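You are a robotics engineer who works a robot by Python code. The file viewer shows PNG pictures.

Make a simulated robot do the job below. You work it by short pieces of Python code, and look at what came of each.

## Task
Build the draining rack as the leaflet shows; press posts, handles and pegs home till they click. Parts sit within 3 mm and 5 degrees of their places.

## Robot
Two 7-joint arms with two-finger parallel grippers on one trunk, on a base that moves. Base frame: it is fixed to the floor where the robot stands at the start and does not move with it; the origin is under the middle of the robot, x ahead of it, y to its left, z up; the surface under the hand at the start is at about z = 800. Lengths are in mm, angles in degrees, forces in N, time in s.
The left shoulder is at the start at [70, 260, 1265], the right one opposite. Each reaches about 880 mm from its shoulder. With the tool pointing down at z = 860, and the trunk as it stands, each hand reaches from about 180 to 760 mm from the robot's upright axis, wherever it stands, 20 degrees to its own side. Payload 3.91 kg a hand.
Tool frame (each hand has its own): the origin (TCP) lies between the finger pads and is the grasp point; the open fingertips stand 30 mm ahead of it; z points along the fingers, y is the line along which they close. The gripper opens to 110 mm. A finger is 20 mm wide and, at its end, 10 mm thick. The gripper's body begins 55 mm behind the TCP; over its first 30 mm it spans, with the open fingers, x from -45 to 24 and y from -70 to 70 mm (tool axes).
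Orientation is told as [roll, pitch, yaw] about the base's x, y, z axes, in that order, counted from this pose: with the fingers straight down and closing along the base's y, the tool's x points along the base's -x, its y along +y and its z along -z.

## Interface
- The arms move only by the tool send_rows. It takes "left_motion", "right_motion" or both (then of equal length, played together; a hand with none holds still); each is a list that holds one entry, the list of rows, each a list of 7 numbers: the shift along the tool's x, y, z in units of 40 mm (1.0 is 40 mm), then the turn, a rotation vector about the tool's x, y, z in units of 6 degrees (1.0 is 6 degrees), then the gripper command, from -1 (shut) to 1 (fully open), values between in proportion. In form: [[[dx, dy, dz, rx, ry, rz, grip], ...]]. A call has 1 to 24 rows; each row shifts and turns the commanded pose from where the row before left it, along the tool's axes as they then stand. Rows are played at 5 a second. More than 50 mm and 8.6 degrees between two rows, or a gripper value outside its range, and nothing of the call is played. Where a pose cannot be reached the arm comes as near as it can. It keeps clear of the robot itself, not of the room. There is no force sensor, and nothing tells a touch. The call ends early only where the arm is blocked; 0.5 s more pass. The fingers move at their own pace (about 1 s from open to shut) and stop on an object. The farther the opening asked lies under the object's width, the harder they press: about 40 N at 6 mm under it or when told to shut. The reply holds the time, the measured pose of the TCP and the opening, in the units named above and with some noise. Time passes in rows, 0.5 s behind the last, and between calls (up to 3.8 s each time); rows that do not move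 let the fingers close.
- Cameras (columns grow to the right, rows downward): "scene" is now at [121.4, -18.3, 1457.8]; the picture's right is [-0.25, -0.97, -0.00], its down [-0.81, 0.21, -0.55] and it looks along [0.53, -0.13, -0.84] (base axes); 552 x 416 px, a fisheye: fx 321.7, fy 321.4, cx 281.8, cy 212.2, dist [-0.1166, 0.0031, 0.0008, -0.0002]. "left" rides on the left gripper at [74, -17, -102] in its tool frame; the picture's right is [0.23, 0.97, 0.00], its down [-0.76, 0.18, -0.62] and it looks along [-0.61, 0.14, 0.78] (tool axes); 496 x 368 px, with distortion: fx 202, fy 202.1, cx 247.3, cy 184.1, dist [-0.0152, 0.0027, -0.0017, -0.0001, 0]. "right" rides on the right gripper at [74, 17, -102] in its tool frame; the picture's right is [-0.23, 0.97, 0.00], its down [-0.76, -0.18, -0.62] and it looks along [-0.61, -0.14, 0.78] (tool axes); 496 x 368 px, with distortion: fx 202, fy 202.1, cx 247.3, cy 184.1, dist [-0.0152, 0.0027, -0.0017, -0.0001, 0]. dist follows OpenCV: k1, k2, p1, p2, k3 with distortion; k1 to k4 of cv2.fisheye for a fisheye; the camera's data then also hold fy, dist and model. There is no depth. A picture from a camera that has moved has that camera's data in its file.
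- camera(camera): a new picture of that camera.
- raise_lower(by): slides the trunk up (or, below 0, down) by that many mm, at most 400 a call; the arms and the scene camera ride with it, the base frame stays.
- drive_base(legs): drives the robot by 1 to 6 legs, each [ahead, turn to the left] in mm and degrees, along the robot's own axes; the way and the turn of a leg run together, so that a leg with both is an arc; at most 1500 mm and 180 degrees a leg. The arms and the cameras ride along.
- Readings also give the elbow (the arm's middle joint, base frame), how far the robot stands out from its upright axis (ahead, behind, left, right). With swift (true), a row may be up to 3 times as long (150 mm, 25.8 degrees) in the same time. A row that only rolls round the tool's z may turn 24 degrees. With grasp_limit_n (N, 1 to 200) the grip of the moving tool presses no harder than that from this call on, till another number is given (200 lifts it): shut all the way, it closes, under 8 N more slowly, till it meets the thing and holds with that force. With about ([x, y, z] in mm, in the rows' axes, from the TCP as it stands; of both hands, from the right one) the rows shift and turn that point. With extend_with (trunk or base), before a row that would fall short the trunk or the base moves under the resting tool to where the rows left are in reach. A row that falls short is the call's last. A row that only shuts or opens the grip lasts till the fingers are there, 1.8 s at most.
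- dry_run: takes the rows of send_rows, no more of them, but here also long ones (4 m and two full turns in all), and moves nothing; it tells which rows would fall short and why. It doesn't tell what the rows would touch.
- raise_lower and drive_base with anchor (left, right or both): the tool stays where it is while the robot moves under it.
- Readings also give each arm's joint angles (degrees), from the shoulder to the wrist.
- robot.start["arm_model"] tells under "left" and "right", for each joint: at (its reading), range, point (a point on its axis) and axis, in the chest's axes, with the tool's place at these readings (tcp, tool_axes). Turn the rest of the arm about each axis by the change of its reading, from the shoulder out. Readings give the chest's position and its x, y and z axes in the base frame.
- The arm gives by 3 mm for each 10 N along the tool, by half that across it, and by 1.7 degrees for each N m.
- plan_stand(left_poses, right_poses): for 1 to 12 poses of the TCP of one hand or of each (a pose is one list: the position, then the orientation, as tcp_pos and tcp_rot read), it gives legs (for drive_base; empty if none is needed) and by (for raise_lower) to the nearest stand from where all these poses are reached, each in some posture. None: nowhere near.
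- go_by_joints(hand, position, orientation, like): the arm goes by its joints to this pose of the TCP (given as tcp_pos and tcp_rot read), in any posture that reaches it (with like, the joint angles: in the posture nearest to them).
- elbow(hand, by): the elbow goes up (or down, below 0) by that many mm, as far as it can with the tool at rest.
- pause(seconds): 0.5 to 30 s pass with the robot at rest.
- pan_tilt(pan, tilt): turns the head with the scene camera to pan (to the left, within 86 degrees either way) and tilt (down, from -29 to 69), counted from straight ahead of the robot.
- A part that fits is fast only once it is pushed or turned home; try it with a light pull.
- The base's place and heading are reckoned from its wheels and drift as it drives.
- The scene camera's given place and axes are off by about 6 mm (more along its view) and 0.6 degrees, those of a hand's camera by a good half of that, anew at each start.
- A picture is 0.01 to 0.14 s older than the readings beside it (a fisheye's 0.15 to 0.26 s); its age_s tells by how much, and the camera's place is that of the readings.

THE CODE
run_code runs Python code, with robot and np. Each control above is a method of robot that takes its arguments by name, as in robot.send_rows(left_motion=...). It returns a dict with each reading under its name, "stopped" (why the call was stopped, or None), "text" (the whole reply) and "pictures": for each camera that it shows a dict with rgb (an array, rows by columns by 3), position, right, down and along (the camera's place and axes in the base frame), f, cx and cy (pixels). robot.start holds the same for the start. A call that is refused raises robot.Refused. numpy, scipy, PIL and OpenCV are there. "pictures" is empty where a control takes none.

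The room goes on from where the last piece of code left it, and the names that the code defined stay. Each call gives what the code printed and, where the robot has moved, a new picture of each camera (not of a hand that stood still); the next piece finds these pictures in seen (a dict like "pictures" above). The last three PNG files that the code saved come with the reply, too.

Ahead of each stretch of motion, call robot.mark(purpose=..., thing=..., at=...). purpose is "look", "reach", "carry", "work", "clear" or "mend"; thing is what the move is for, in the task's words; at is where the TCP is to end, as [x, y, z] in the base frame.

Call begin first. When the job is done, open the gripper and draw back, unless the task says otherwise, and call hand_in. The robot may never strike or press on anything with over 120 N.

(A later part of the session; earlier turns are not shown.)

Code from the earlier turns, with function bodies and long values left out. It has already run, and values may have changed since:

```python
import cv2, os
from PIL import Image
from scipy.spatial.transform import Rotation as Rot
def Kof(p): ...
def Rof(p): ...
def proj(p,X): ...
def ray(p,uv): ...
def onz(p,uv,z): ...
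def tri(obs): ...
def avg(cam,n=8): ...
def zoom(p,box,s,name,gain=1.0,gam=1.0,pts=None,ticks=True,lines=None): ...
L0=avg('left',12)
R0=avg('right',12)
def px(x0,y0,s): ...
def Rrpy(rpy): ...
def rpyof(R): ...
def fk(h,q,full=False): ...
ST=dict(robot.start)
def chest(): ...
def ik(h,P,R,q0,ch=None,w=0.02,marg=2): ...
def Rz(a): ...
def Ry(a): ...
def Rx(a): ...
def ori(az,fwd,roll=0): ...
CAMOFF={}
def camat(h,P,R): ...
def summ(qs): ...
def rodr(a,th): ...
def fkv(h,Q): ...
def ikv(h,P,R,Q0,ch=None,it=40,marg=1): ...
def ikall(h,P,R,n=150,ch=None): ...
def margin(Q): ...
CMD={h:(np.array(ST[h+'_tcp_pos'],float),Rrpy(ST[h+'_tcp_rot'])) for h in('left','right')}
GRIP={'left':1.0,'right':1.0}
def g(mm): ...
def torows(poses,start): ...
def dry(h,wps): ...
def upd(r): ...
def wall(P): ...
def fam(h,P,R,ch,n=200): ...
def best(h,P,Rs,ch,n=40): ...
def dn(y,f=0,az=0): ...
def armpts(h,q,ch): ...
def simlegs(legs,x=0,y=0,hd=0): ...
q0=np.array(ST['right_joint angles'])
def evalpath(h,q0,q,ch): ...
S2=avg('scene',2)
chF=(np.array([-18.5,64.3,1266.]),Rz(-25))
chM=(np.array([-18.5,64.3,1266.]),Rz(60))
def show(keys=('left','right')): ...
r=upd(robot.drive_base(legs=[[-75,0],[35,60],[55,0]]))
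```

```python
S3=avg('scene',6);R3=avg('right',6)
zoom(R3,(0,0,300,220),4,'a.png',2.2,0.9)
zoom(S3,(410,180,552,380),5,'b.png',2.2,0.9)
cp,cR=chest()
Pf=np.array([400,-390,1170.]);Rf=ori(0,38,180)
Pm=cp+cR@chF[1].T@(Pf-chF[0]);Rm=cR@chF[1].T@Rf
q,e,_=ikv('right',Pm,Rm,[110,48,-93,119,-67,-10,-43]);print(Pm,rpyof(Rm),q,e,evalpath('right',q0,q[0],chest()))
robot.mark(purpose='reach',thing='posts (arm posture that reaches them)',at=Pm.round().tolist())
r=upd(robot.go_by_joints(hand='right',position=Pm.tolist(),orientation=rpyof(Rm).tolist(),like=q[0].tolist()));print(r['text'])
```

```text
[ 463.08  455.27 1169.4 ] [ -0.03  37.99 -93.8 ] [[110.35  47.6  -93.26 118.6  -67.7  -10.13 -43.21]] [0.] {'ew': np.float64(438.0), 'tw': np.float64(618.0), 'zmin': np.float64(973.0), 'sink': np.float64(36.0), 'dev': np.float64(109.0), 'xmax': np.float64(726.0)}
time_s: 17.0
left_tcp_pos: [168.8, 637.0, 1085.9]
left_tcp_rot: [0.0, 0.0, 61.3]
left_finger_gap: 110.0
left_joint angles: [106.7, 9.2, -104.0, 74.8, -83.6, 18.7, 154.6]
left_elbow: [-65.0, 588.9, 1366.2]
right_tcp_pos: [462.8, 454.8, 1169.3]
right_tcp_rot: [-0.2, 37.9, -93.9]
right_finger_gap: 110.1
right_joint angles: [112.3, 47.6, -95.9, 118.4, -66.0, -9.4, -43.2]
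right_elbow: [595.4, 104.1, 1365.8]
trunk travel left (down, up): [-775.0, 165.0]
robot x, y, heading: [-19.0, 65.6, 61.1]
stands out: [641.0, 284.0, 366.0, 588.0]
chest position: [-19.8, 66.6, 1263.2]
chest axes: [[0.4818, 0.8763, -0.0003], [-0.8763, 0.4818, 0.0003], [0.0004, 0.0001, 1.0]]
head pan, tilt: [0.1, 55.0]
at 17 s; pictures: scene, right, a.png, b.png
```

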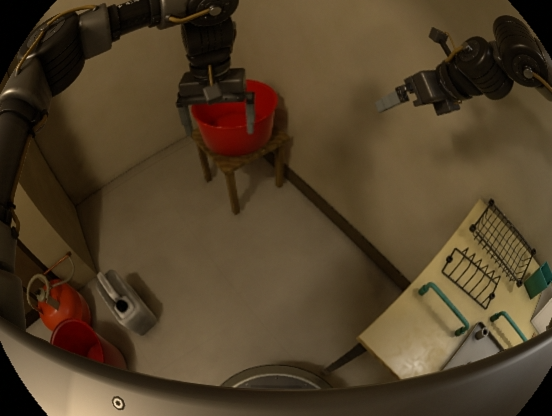

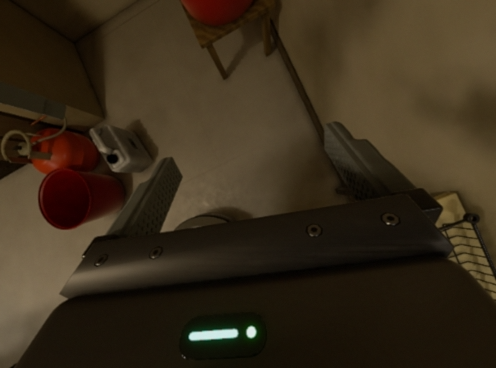

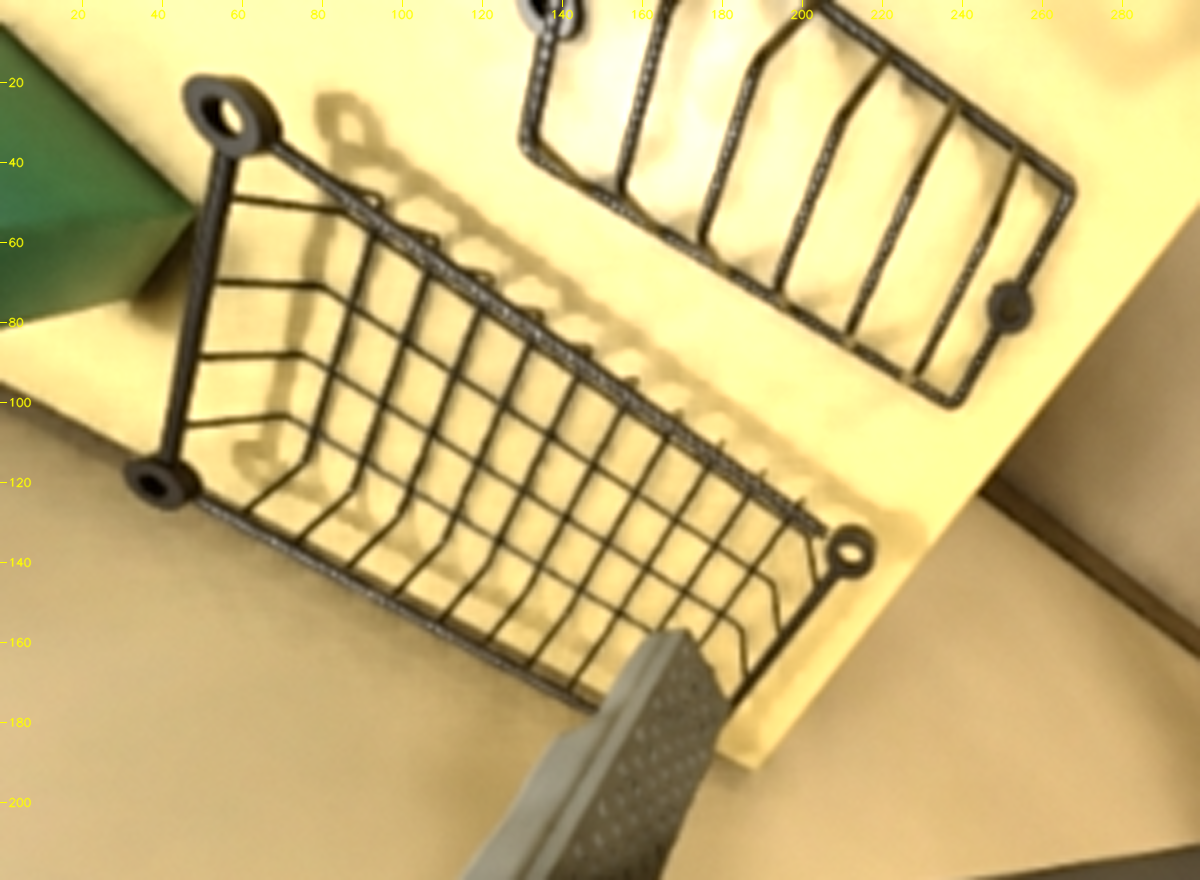

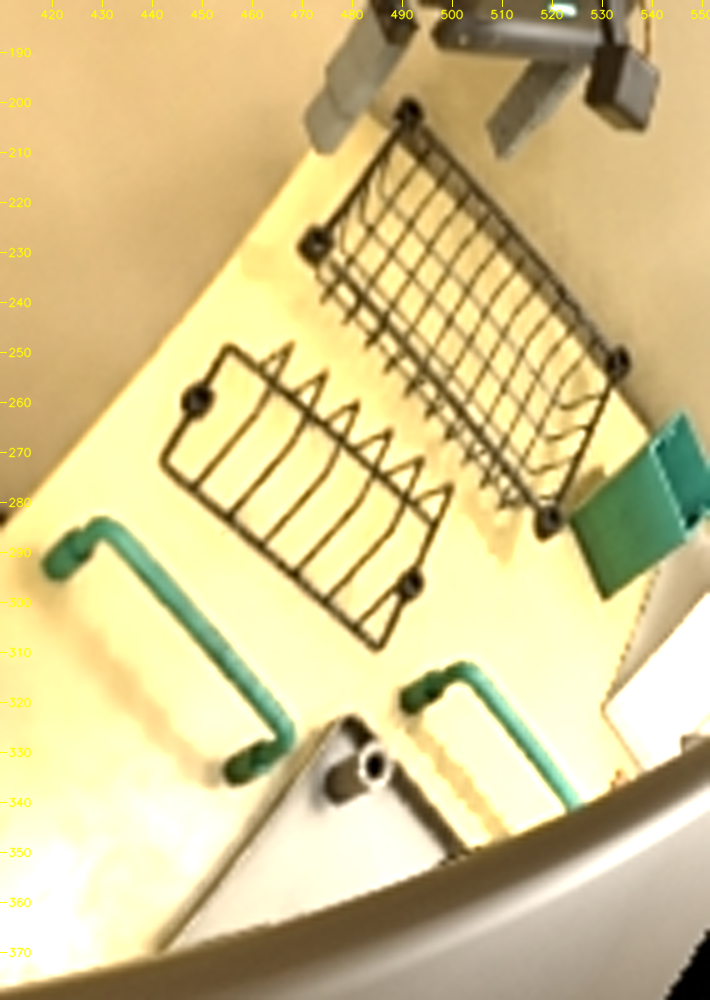

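```python
robot.mark(purpose='reach',thing='a stand facing the tray',at=[563,-86,1087])
r=upd(robot.drive_base(legs=[[0,-86]]));show()
S4=avg('scene',8);L4=avg('left',8);R4=avg('right',8)
zoom(S4,(80,20,500,340),2.6,'a.png',1.6)
zoom(L4,(0,0,496,300),2.4,'b.png',1.5)
zoom(R4,(0,0,496,260),2.4,'c.png',1.5)
```

```text
t 21.5 stopped None base [-19.3, 67.2, -27.1] chest [-18.5, 66.6, 1263.5]
  left [556.5, -103.0, 1085.8] [0.0, 0.2, -26.9] gap 110.0 q [106.6, 9.3, -103.9, 74.9, -83.6, 18.7, 154.7] elbow [500.7, 131.5, 1365.1] wall 742
  right [384.5, -403.2, 1168.5] [-0.2, 38.0, 177.9] gap 110.1 q [112.3, 47.6, -95.8, 118.4, -66.1, -9.3, -43.2] elbow [39.2, -544.0, 1367.3] wall 145
at 22 s; pictures: scene, right, left, a.png, b.png, c.png
```

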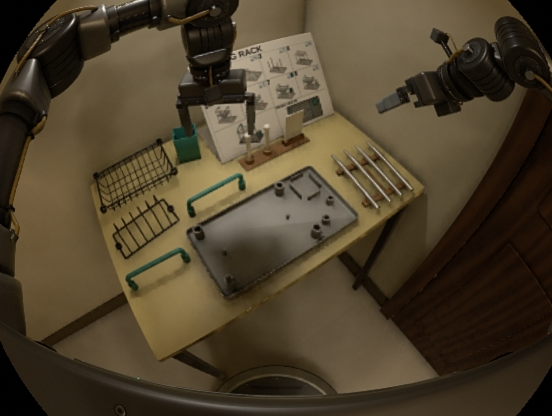

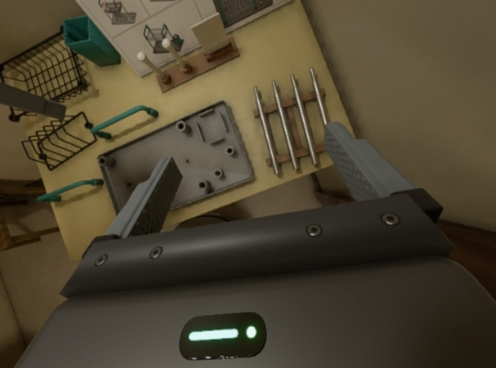

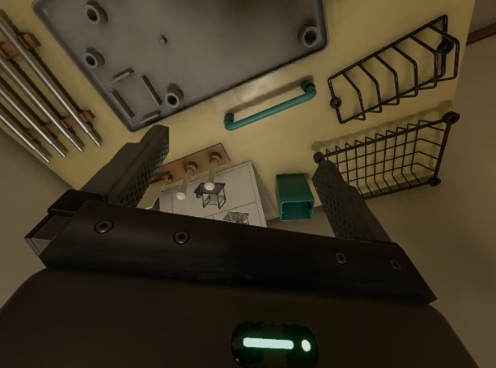

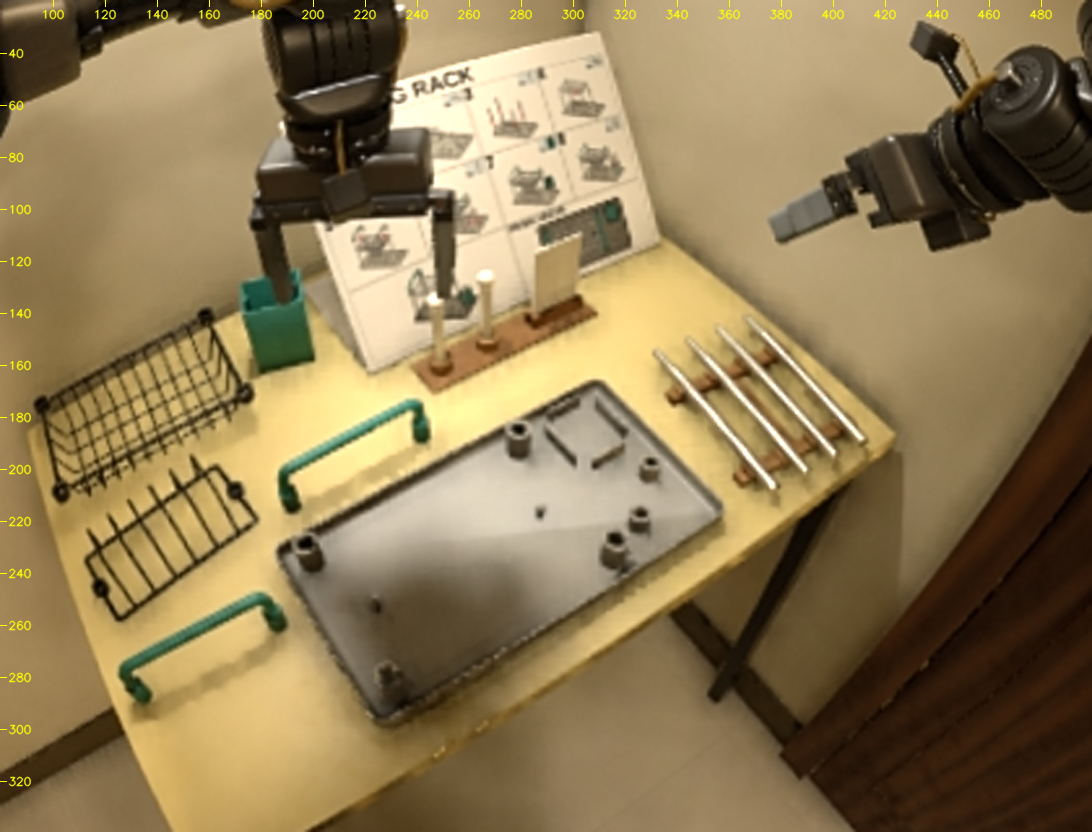

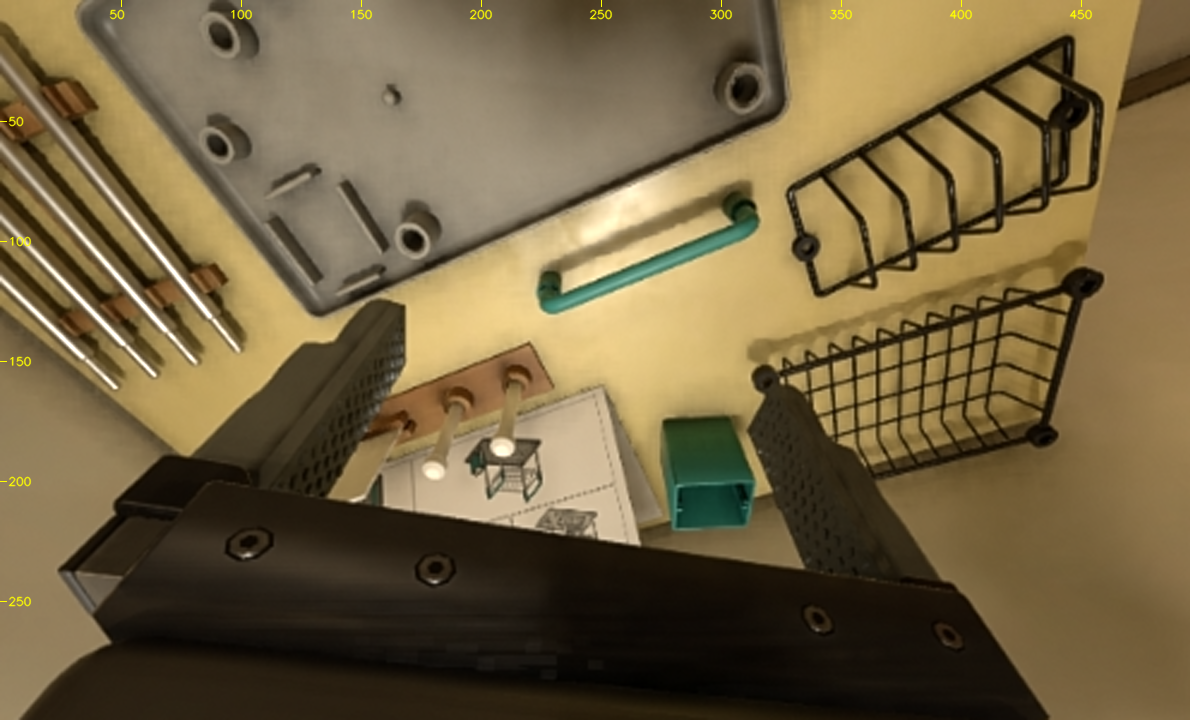

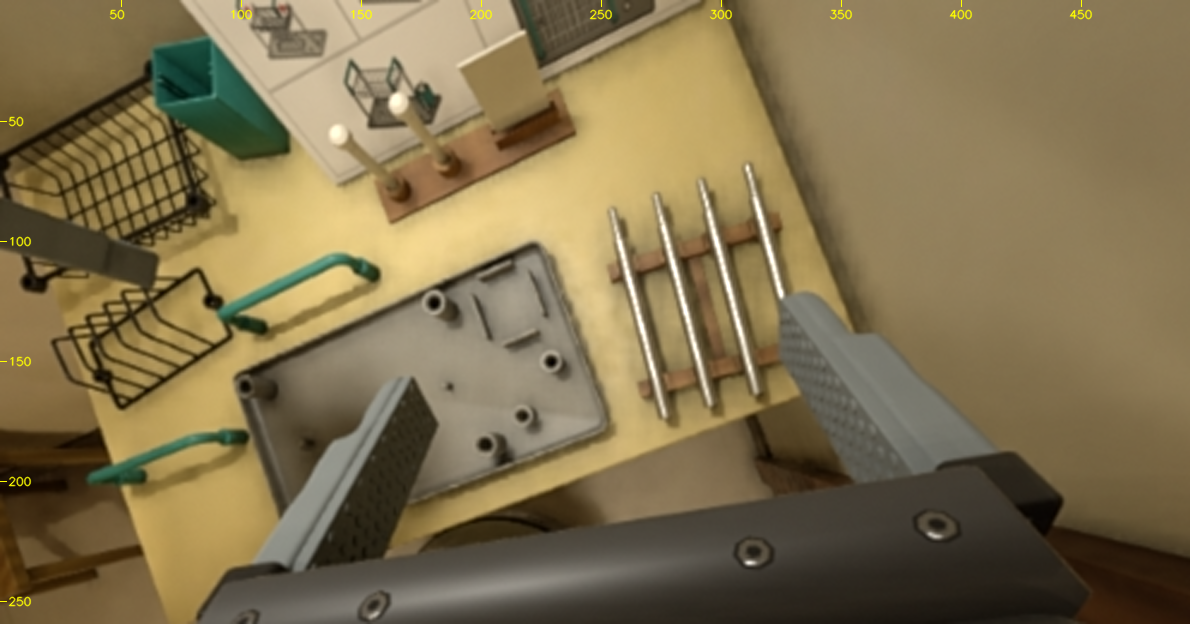

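```python
from scipy.spatial.transform import Slerp
def sync(*hs):
    for h in hs: CMD[h]=(np.array(ST[h+'_tcp_pos'],float),Rrpy(ST[h+'_tcp_rot']))
sync('left','right')
def lerp(a,b,t):
    return (a[0]+(b[0]-a[0])*t, a[1]@Rot.from_rotvec(Rot.from_matrix(a[1].T@b[1]).as_rotvec()*t).as_matrix(), a[2]+(b[2]-a[2])*t)
def ang(A,B): return np.degrees(Rot.from_matrix(A.T@B).magnitude())
def W(P=None,R=None,gap=None,v=42,w=7.6,r=40): return dict(P=P,R=R,gap=gap,v=v,w=w,r=r)
def path(h,wps,n=None,start=None,ease=(1,1)):
    cur=start if start is not None else (CMD[h][0],CMD[h][1],GRIP[h]);K=[cur]
    for w in wps:
        cur=(cur[0] if w['P'] is None else np.array(w['P'],float),cur[1] if w['R'] is None else w['R'],cur[2] if w['gap'] is None else g(w['gap']));K.append(cur)
    m=len(wps);Ls=[max(np.linalg.norm(K[i+1][0]-K[i][0]),ang(K[i][1],K[i+1][1])*2,1e-6) for i in range(m)]
    D=[K[0]];V=[]
    for i in range(m):
        a=0 if i==0 else min(.5,wps[i-1]['r']/Ls[i]); b=0 if i==m-1 else min(.5,wps[i]['r']/Ls[i])
        for t in np.linspace(a,1-b,21)[1:]: D.append(lerp(K[i],K[i+1],t));V.append((wps[i]['v'],wps[i]['w']))
        if i<m-1 and wps[i]['r']>0:
            A=D[-1];C=lerp(K[i+1],K[i+2],min(.5,wps[i]['r']/Ls[i+1]))
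            for t in np.linspace(0,1,13)[1:]:
                D.append(lerp(lerp(A,K[i+1],t),lerp(K[i+1],C,t),t));V.append((wps[i]['v']*(1-t)+wps[i+1]['v']*t,wps[i]['w']*(1-t)+wps[i+1]['w']*t))
    c=np.r_[0,np.cumsum([max(np.linalg.norm(D[i+1][0]-D[i][0])/V[i][0],ang(D[i][1],D[i+1][1])/V[i][1],1e-7) for i in range(len(V))])]
    def prof(N):
        k=np.arange(N);w=np.ones(N)
        if ease[0]: w=np.minimum(w,(k+1)/2.5)
        if ease[1]: w=np.minimum(w,(N-k)/2.5)
        return w
    N=n or 1
    while n is None and prof(N).sum()<c[-1]: N+=1
    w=prof(N);s=np.cumsum(w)/w.sum()*c[-1];out=[]
    for x in s:
        i=min(np.searchsorted(c,x,'right')-1,len(V)-1);out.append(lerp(D[i],D[i+1],min(1,(x-c[i])/(c[i+1]-c[i]))))
    out[-1]=K[-1];return out
LOG=[]
def play(left=None,right=None,dryrun=False,**kw):
    ps={h:p for h,p in(('left',left),('right',right)) if p}
    N=max(len(p) for p in ps.values())
    ps={h:p+[p[-1]]*(N-len(p)) for h,p in ps.items()}
    if dryrun:
        idx=np.unique(np.linspace(0,N-1,min(N,24)).round().astype(int))
        r=robot.dry_run(**{h+'_motion':[torows([p[i] for i in idx],CMD[h])] for h,p in ps.items()});print(N,'rows:',r['text']);return 'every row' in r['text']
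    nc=int(np.ceil(N/24));cuts=np.linspace(0,N,nc+1).round().astype(int)
    for a,b in zip(cuts[:-1],cuts[1:]):
        r=upd(robot.send_rows(**{h+'_motion':[torows(p[a:b],CMD[h])] for h,p in ps.items()},**kw))
        for h,p in ps.items(): CMD[h]=p[b-1][:2];GRIP[h]=p[b-1][2]
        LOG.append(r['text'])
        if r['stopped'] or 'short' in r['text']:
            print('!!',r['text']);sync(*ps);raise RuntimeError('stopped')
    for h in ps:
        print(h,N,'rows; cmd',CMD[h][0].round(1),'err',(np.array(ST[h+'_tcp_pos'])-CMD[h][0]).round(1),np.degrees(Rot.from_matrix(Rrpy(ST[h+'_tcp_rot'])@CMD[h][1].T).as_rotvec()).round(2),'gap',ST[h+'_finger_gap'],'q',np.round(ST[h+'_joint angles']).astype(int),'elbow',np.round(ST[h+'_elbow']).astype(int),'wall %.0f'%wall(ST[h+'_elbow']),'chest z',ST['chest position'][2])
    return r
s4=px(80,20,2.6)
BL=onz(S4,s4(370,372),800)[0];BR=onz(S4,s4(662,243),800)[0];u=(BR-BL)/np.linalg.norm(BR-BL);v=np.array([0,0,1])*np.cos(.507)+np.cross([0,0,1],u)*np.sin(.507)
print(BL,BR)
LF=lambda a,b:BL+(BR-BL)*a+v*300*b
for P,R in[([700,-230,1070],ori(-20,42)),([720,-250,1060],ori(-15,48)),([720,-270,1060],ori(-10,50)),([700,-270,1070],ori(-10,45))]:
    c=camat('left',P,R);print(P,c['position'].round(),proj(c,[LF(0,0),LF(1,0),LF(0,.33),LF(1,.33),LF(0,.88),LF(1,.88)]).round().astype(int).tolist())
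    play(left=path('left',[W(P,R)]),dryrun=True)
```

```text
[ 736.35 -123.15  800.  ] [ 791.13 -546.16  800.  ]
[700, -230, 1070] [ 578. -204. 1096.] [[407, -77], [94, 9], [387, 44], [107, 76], [363, 188], [124, 168]]
8 rows: every row is in reach
[720, -250, 1060] [ 595. -234. 1073.] [[477, -139], [59, -54], [424, 27], [81, 40], [374, 187], [108, 151]]
9 rows: every row is in reach
[720, -270, 1060] [ 593. -265. 1069.] [[502, -130], [42, -96], [435, 34], [70, 19], [375, 186], [100, 143]]
9 rows: every row is in reach
[700, -270, 1070] [ 574. -265. 1090.] [[442, -65], [73, -46], [406, 54], [88, 43], [365, 187], [108, 153]]
8 rows: every row is in reach
at 22 s; pictures: scene
```

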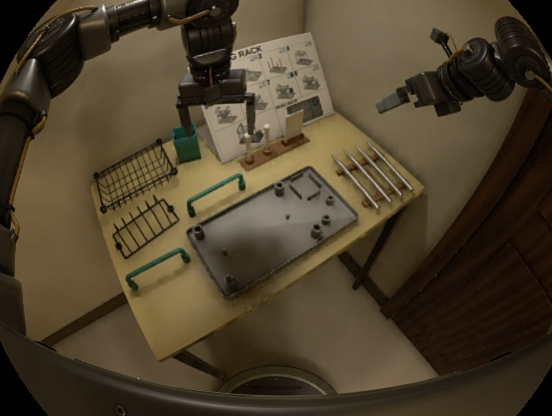

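```python
robot.mark(purpose='look',thing='leaflet',at=[720,-260,1060])
play(left=path('left',[W([720,-260,1060],ori(-13,51))]))
def snap(h,n=6):
    p=avg(h,n);p['name']=h;p['t']=ST['time_s']
    if h!='scene': p['tcp']=(np.array(ST[h+'_tcp_pos']),Rrpy(ST[h+'_tcp_rot']));p['gap']=ST[h+'_finger_gap']
    return p
L5=snap('left',12);S5=snap('scene')
def rect(p,fn,wd,ht,name,gain=1.5,sharp=0):
    a,b=np.meshgrid(np.linspace(0,1,wd),np.linspace(0,1,ht));X=fn(a.reshape(-1,1),b.reshape(-1,1));uv=proj(p,X).reshape(ht,wd,2).astype(np.float32)
    im=cv2.remap(p['rgbf'],uv[...,0],uv[...,1],cv2.INTER_CUBIC)
    if sharp: im=im+.9*(im-cv2.GaussianBlur(im,(0,0),sharp))
    im=np.clip(im*gain,0,255).astype(np.uint8)
    if name: Image.fromarray(im).save(name)
    return im
rect(L5,lambda a,b:LF(-.03+a*.56,1-b*.8),1100,1100,'a.png',1.5,4);
rect(L5,lambda a,b:LF(.47+a*.56,1-b*.8),1100,1100,'b.png',1.5,4);
```

```text
left 9 rows; cmd [ 720. -260. 1060.] err [-0.4  2.3  1. ] [-0.17 -0.17 -0.06] gap 110.0 q [  93  -12 -110   34  -55  -25  149] elbow [ 438    7 1271] wall 629 chest z 1259.9
at 24 s; pictures: scene, left, a.png, b.png
```

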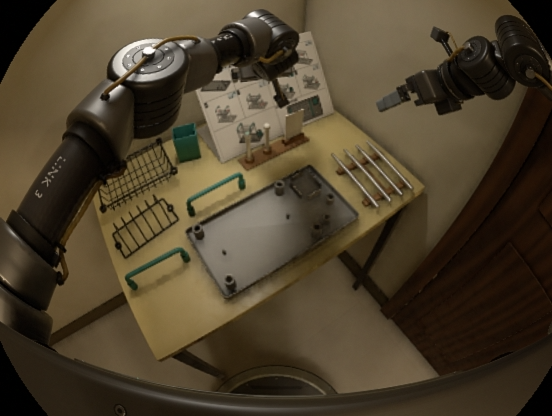

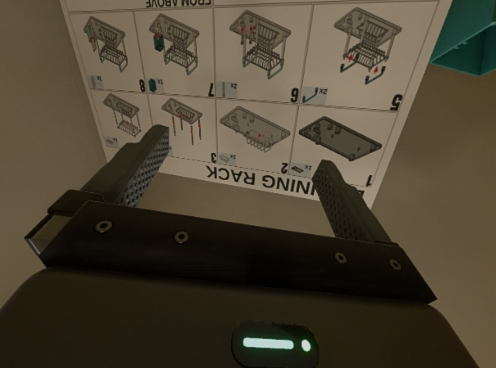

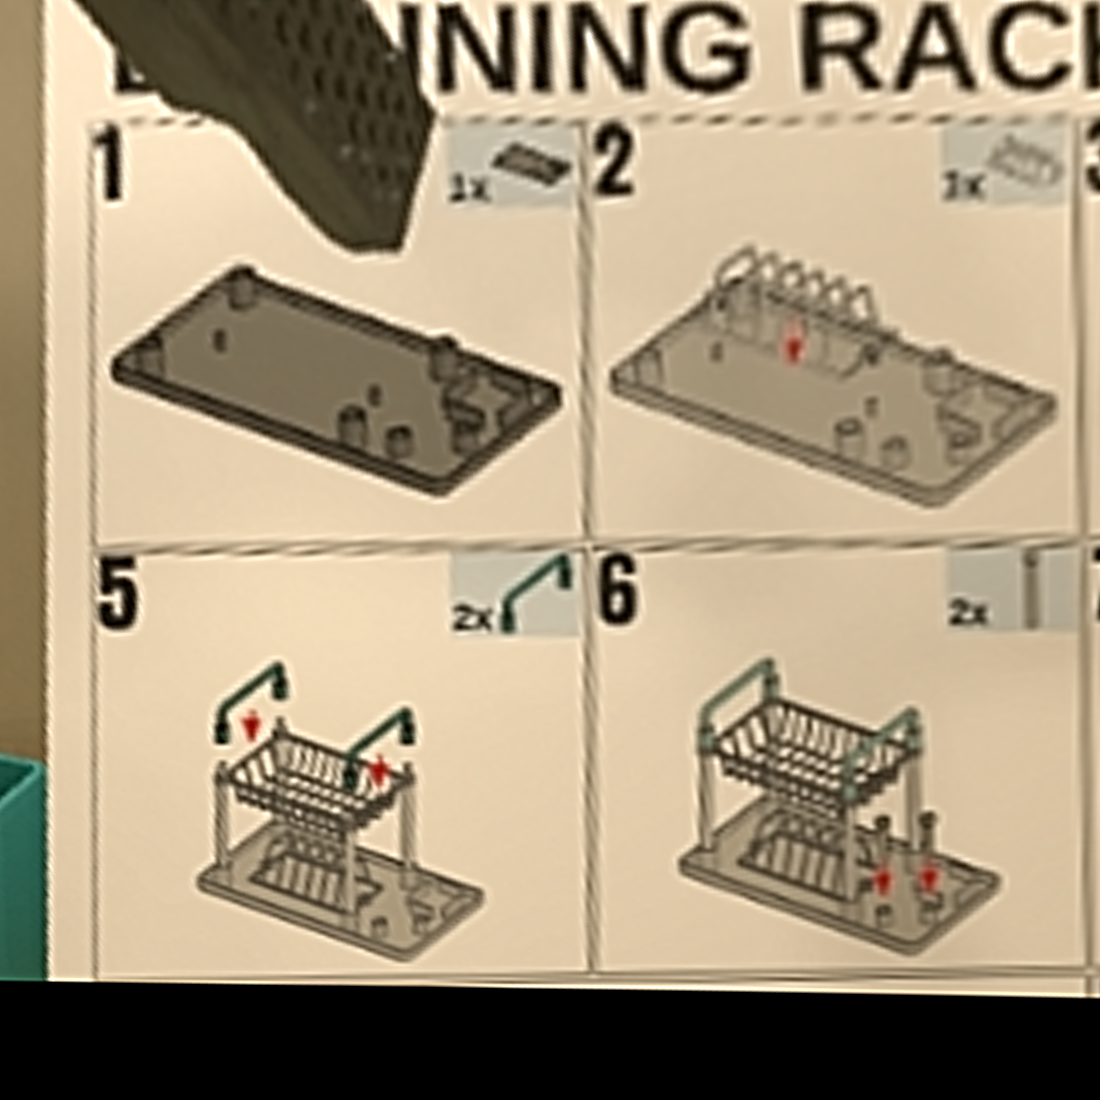

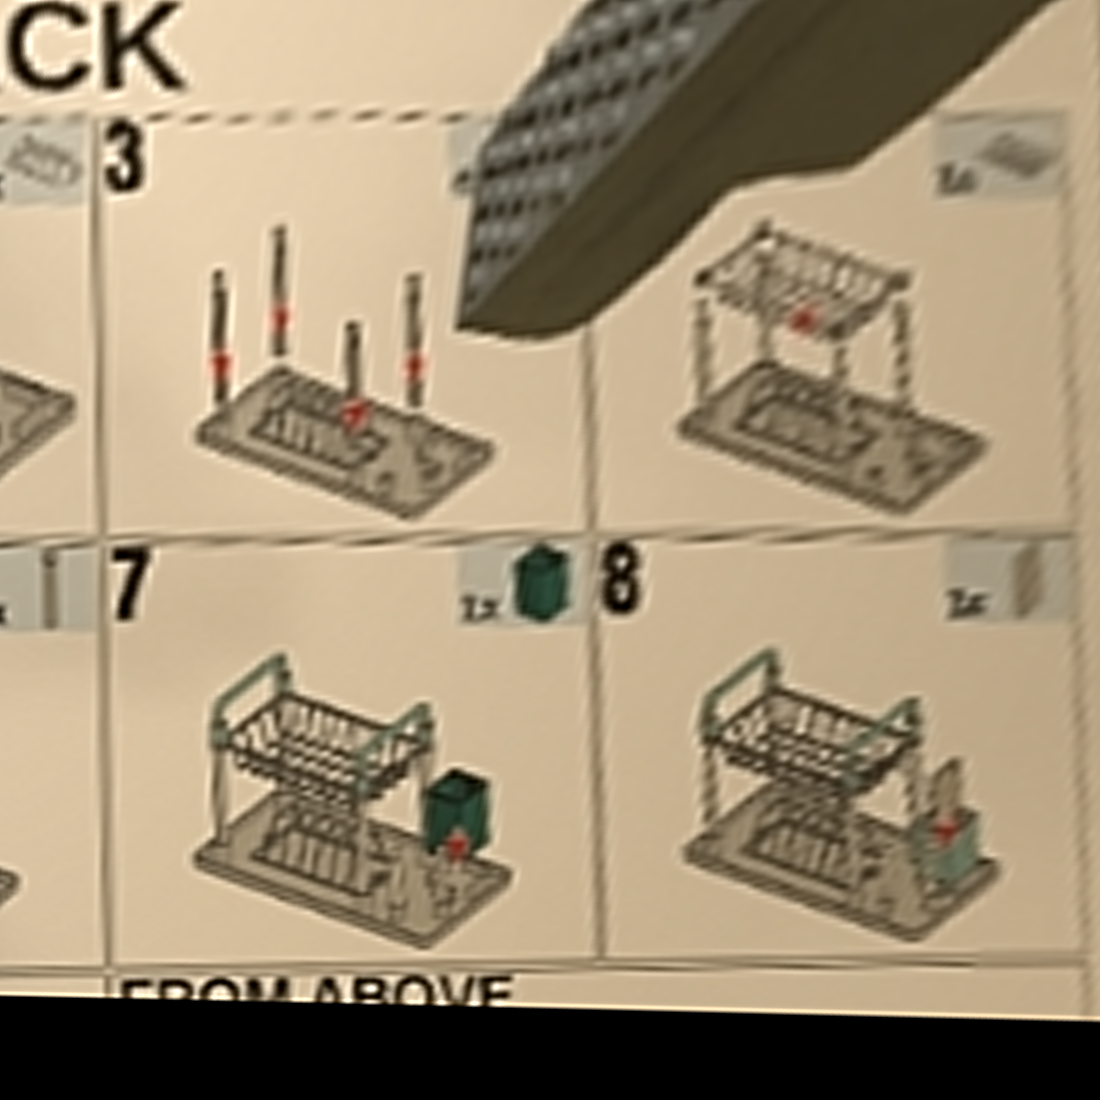

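```python
P,R=[700,-225,1010],ori(-18,27)
c=camat('left',P,R);print(c['position'].round(),proj(c,[LF(.6,0),LF(.95,0),LF(.6,.33),LF(.95,.33),LF(.15,0),LF(.15,.33)]).round().astype(int).tolist())
pl=path('left',[W(P,R)])
if play(left=pl,dryrun=True):
    robot.mark(purpose='look',thing='leaflet, view from above',at=P)
    play(left=pl)
    L6=snap('left',12);S6=snap('scene')
    rect(L6,lambda a,b:LF(.5+a*.5,.4-b*.45),1100,700,'a.png',1.7,4)
    rect(L6,lambda a,b:LF(a*.5,.4-b*.45),1100,700,'b.png',1.7,4)
    zoom(L6,(40,0,440,240),3,'c.png',1.6)
```

```text
[ 588. -206. 1067.] [[166, 70], [90, 84], [169, 137], [93, 143], [299, 46], [300, 126]]
5 rows: every row is in reach
left 5 rows; cmd [ 700. -225. 1010.] err [0.7 1.3 1.7] [-0.21 -0.35 -0.25] gap 110.0 q [  91  -17 -128   15  -59   16  144] elbow [ 417  -13 1249] wall 612 chest z 1263.5
at 26 s; pictures: scene, left, a.png, b.png, c.png
```

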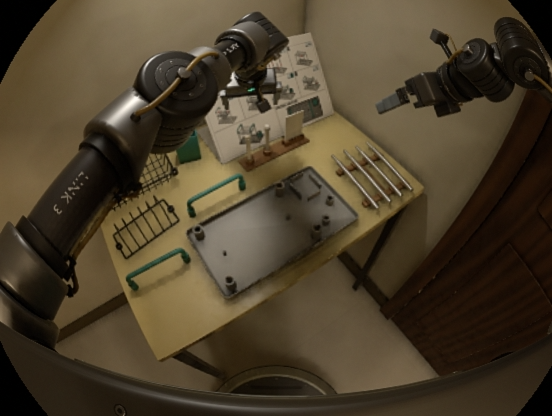

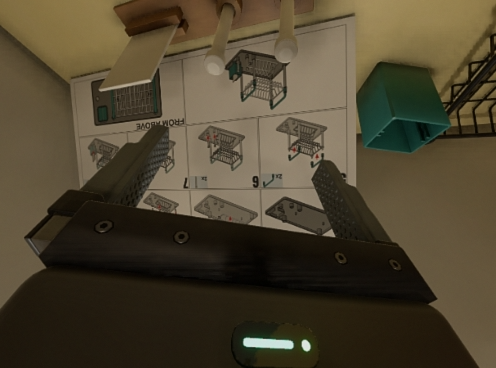

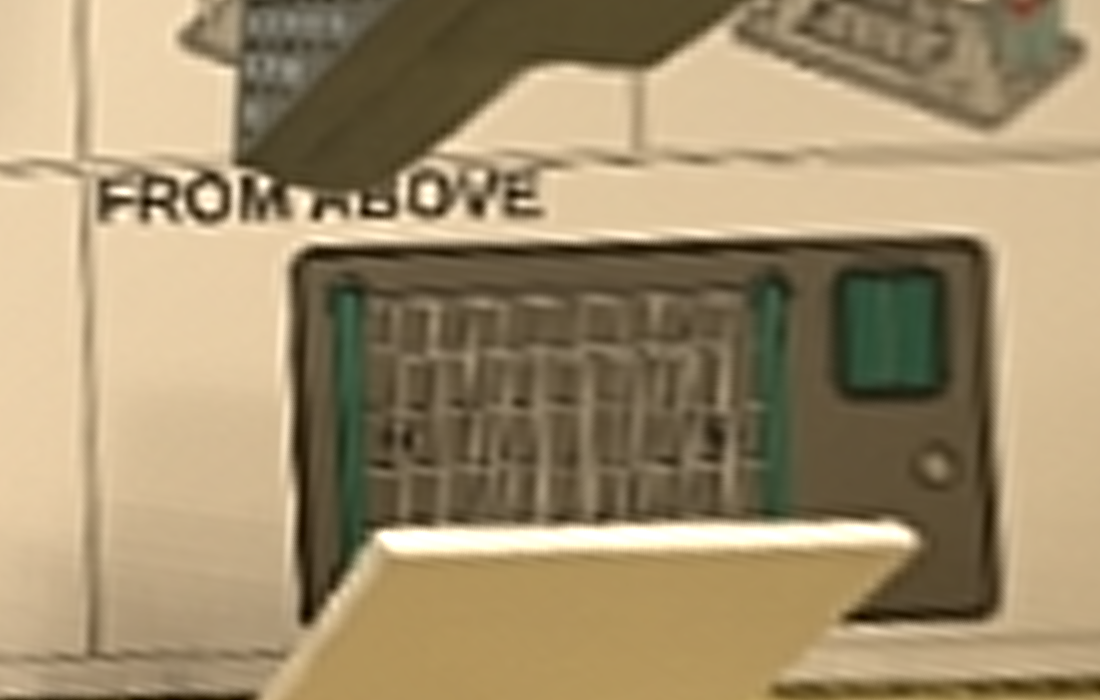

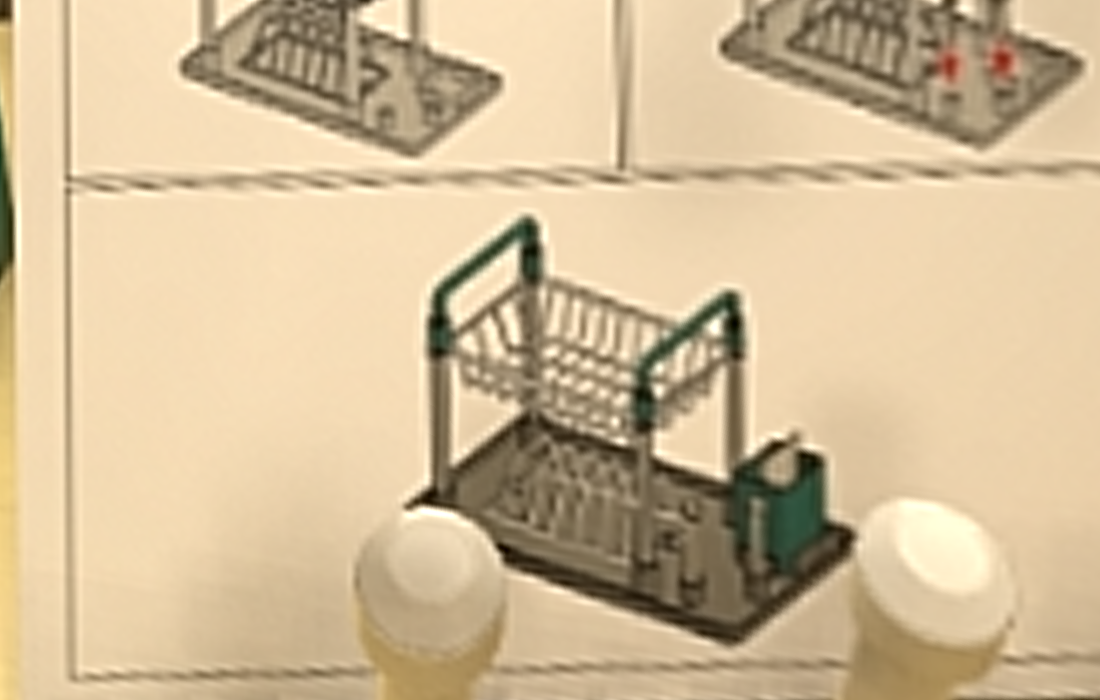

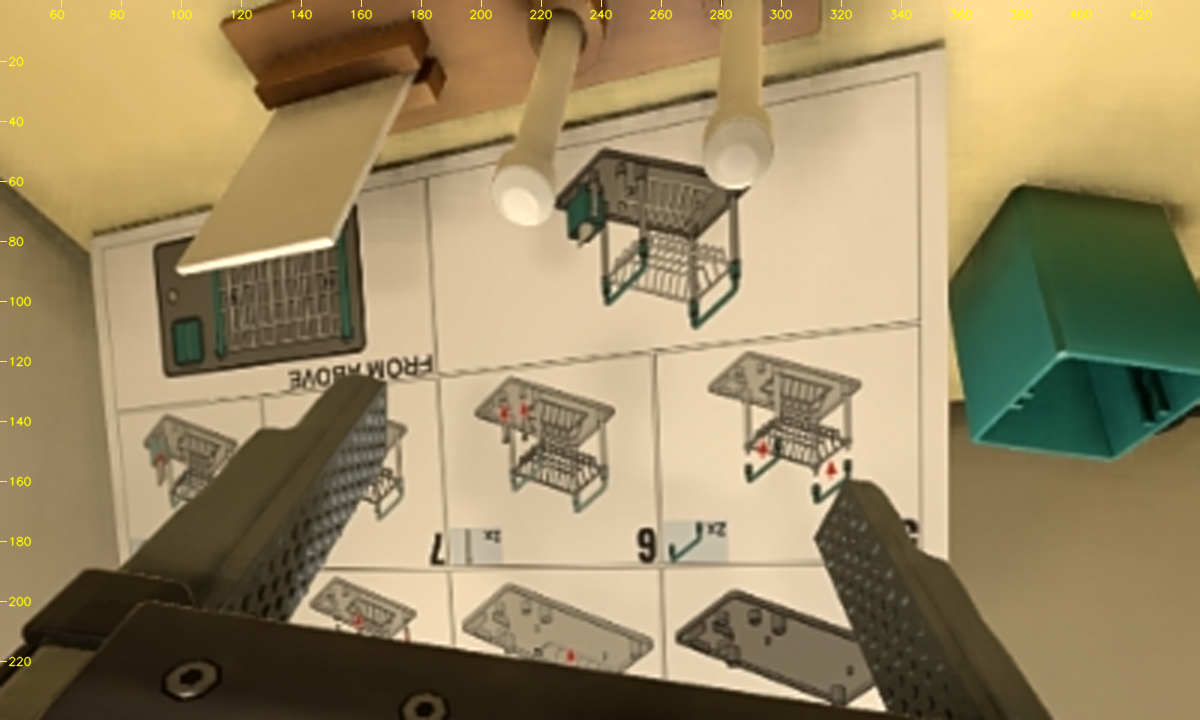

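```python
L0['tcp']=(np.array([590.7,109.5,1087.0]),Rrpy([0,-.1,0]));R0['tcp']=(np.array([443.8,-454.3,1058.]),Rrpy([-.1,-.1,0]))
R3['tcp']=(np.array([590.8,236.9,1057.8]),Rrpy([.1,.1,61.2]));L4['tcp']=(np.array([556.5,-103,1085.8]),Rrpy([0,.2,-26.9]));R4['tcp']=(np.array([384.5,-403.2,1168.5]),Rrpy([-.2,38,177.9]))
for n in('L0','L4','L5','L6','R0','R3','R4'):
    p=globals()[n];P,R=p['tcp'];h='left' if n[0]=='L' else 'right'
    print(n,R.T@(p['position']-P),np.degrees(Rot.from_matrix((Rof(p)@R).T@CAMOFF[h][1]).as_rotvec()))
zoom(L4,(20,0,220,140),6,'a.png',1.8)
zoom(L4,(280,0,480,200),5,'b.png',1.8)
zoom(R4,(90,55,340,215),5,'c.png',1.6)
```

```text
L0 [  74.52  -19.5  -101.33] [ 0.  0. -0.]
L4 [  73.41  -19.79 -103.44] [ 0.01 -0.38  0.14]
L5 [  71.54  -18.64 -101.2 ] [-0.02 -0.    0.08]
L6 [  72.21  -19.61 -101.82] [-0.06 -0.07  0.02]
R0 [ 74.53  18.23 -99.36] [0. 0. 0.]
R3 [ 75.6   16.56 -99.04] [ 0.16 -0.08 -0.07]
R4 [  73.94   17.73 -102.57] [ 0.05 -0.08 -0.07]
at 26 s; pictures: a.png, b.png, c.png
```

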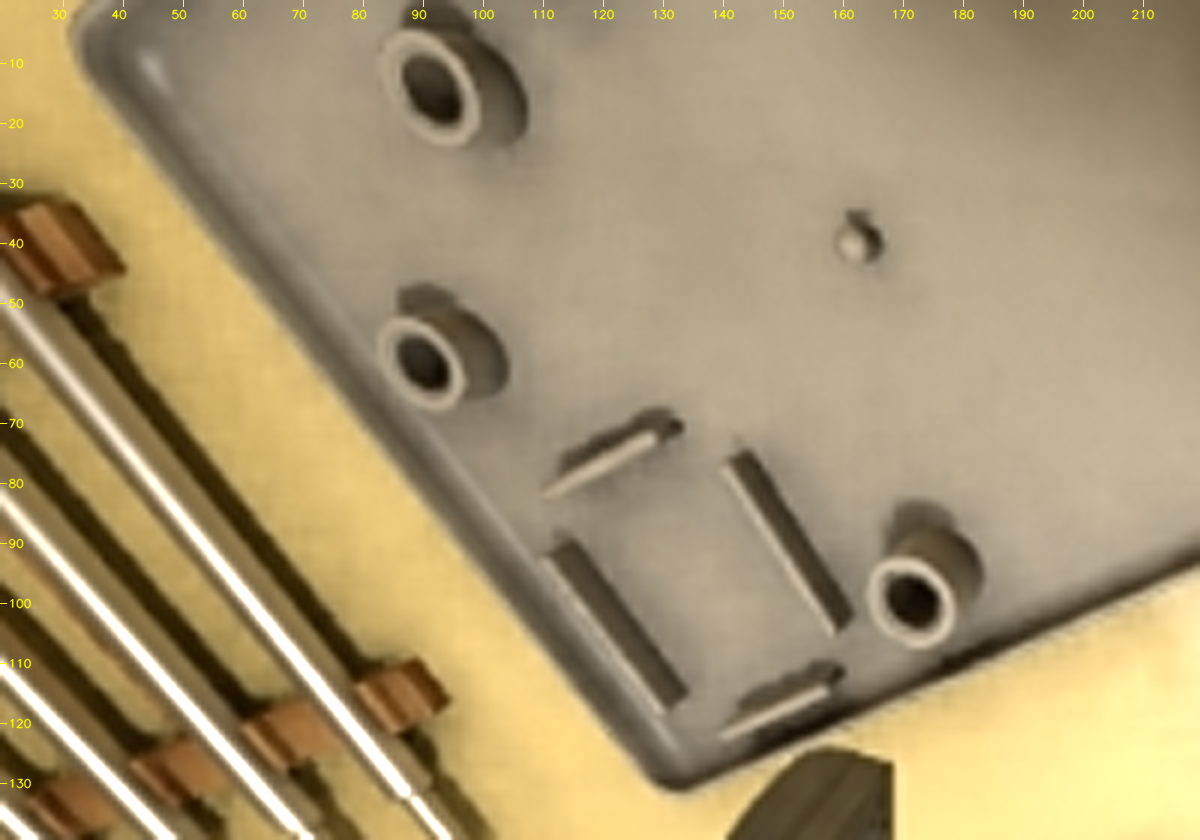

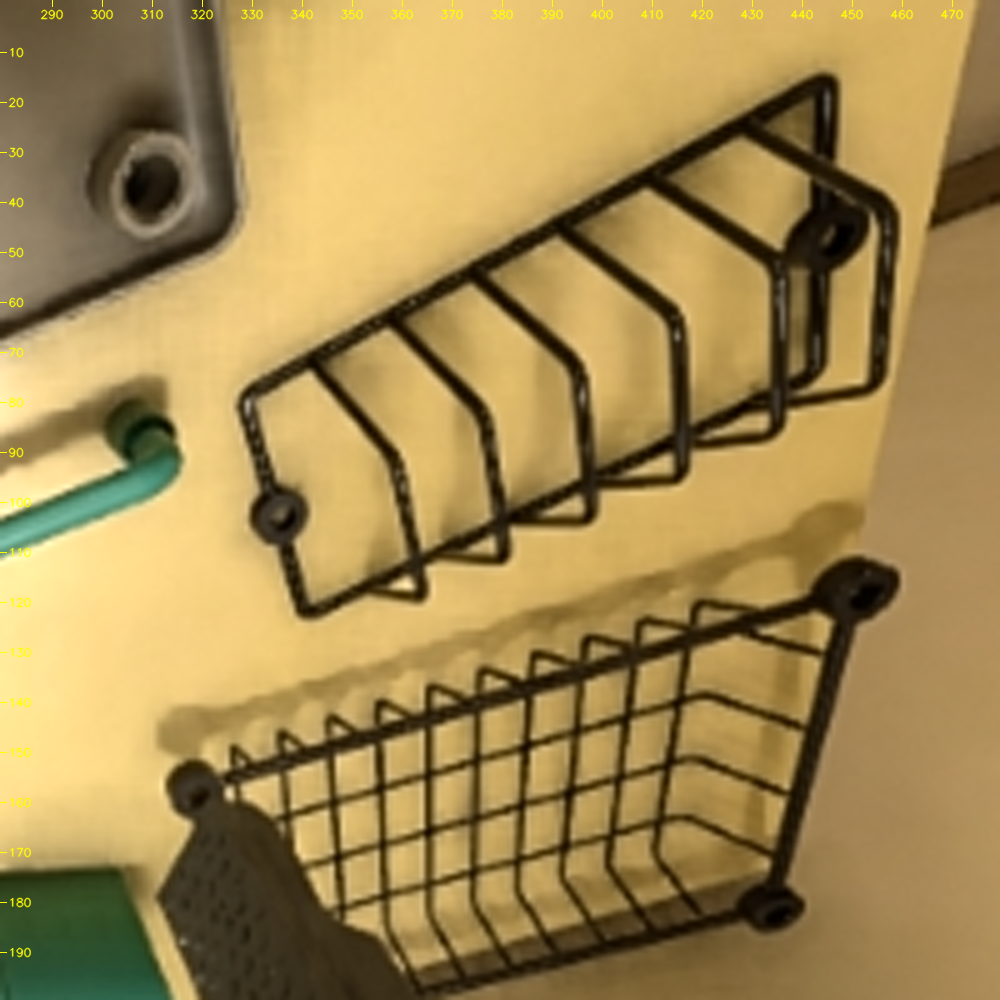

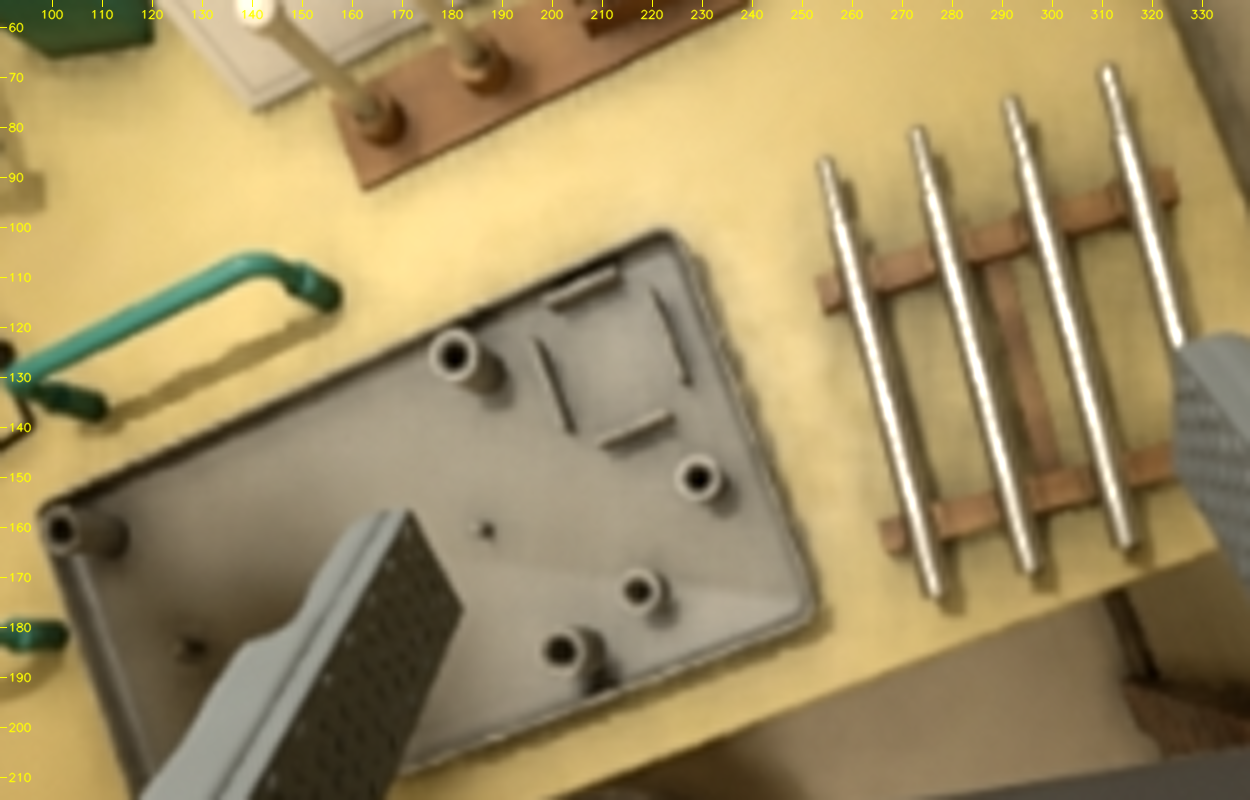

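```python
zoom(S6,(180,160,370,305),6,'a.png',1.7)
zoom(S4,(85,115,255,295),6,'b.png',1.7)
zoom(S4,(230,100,430,220),6,'c.png',1.5)
print(S4['position'],S6['position'],S4['along']*100,S6['along']*100)
```

```text
[  92.4    9.8 1458.5] [  92.8    9.9 1459. ] [ 51.11 -25.88 -81.97] [ 51.09 -25.88 -81.98]
at 26 s; pictures: a.png, b.png, c.png
```

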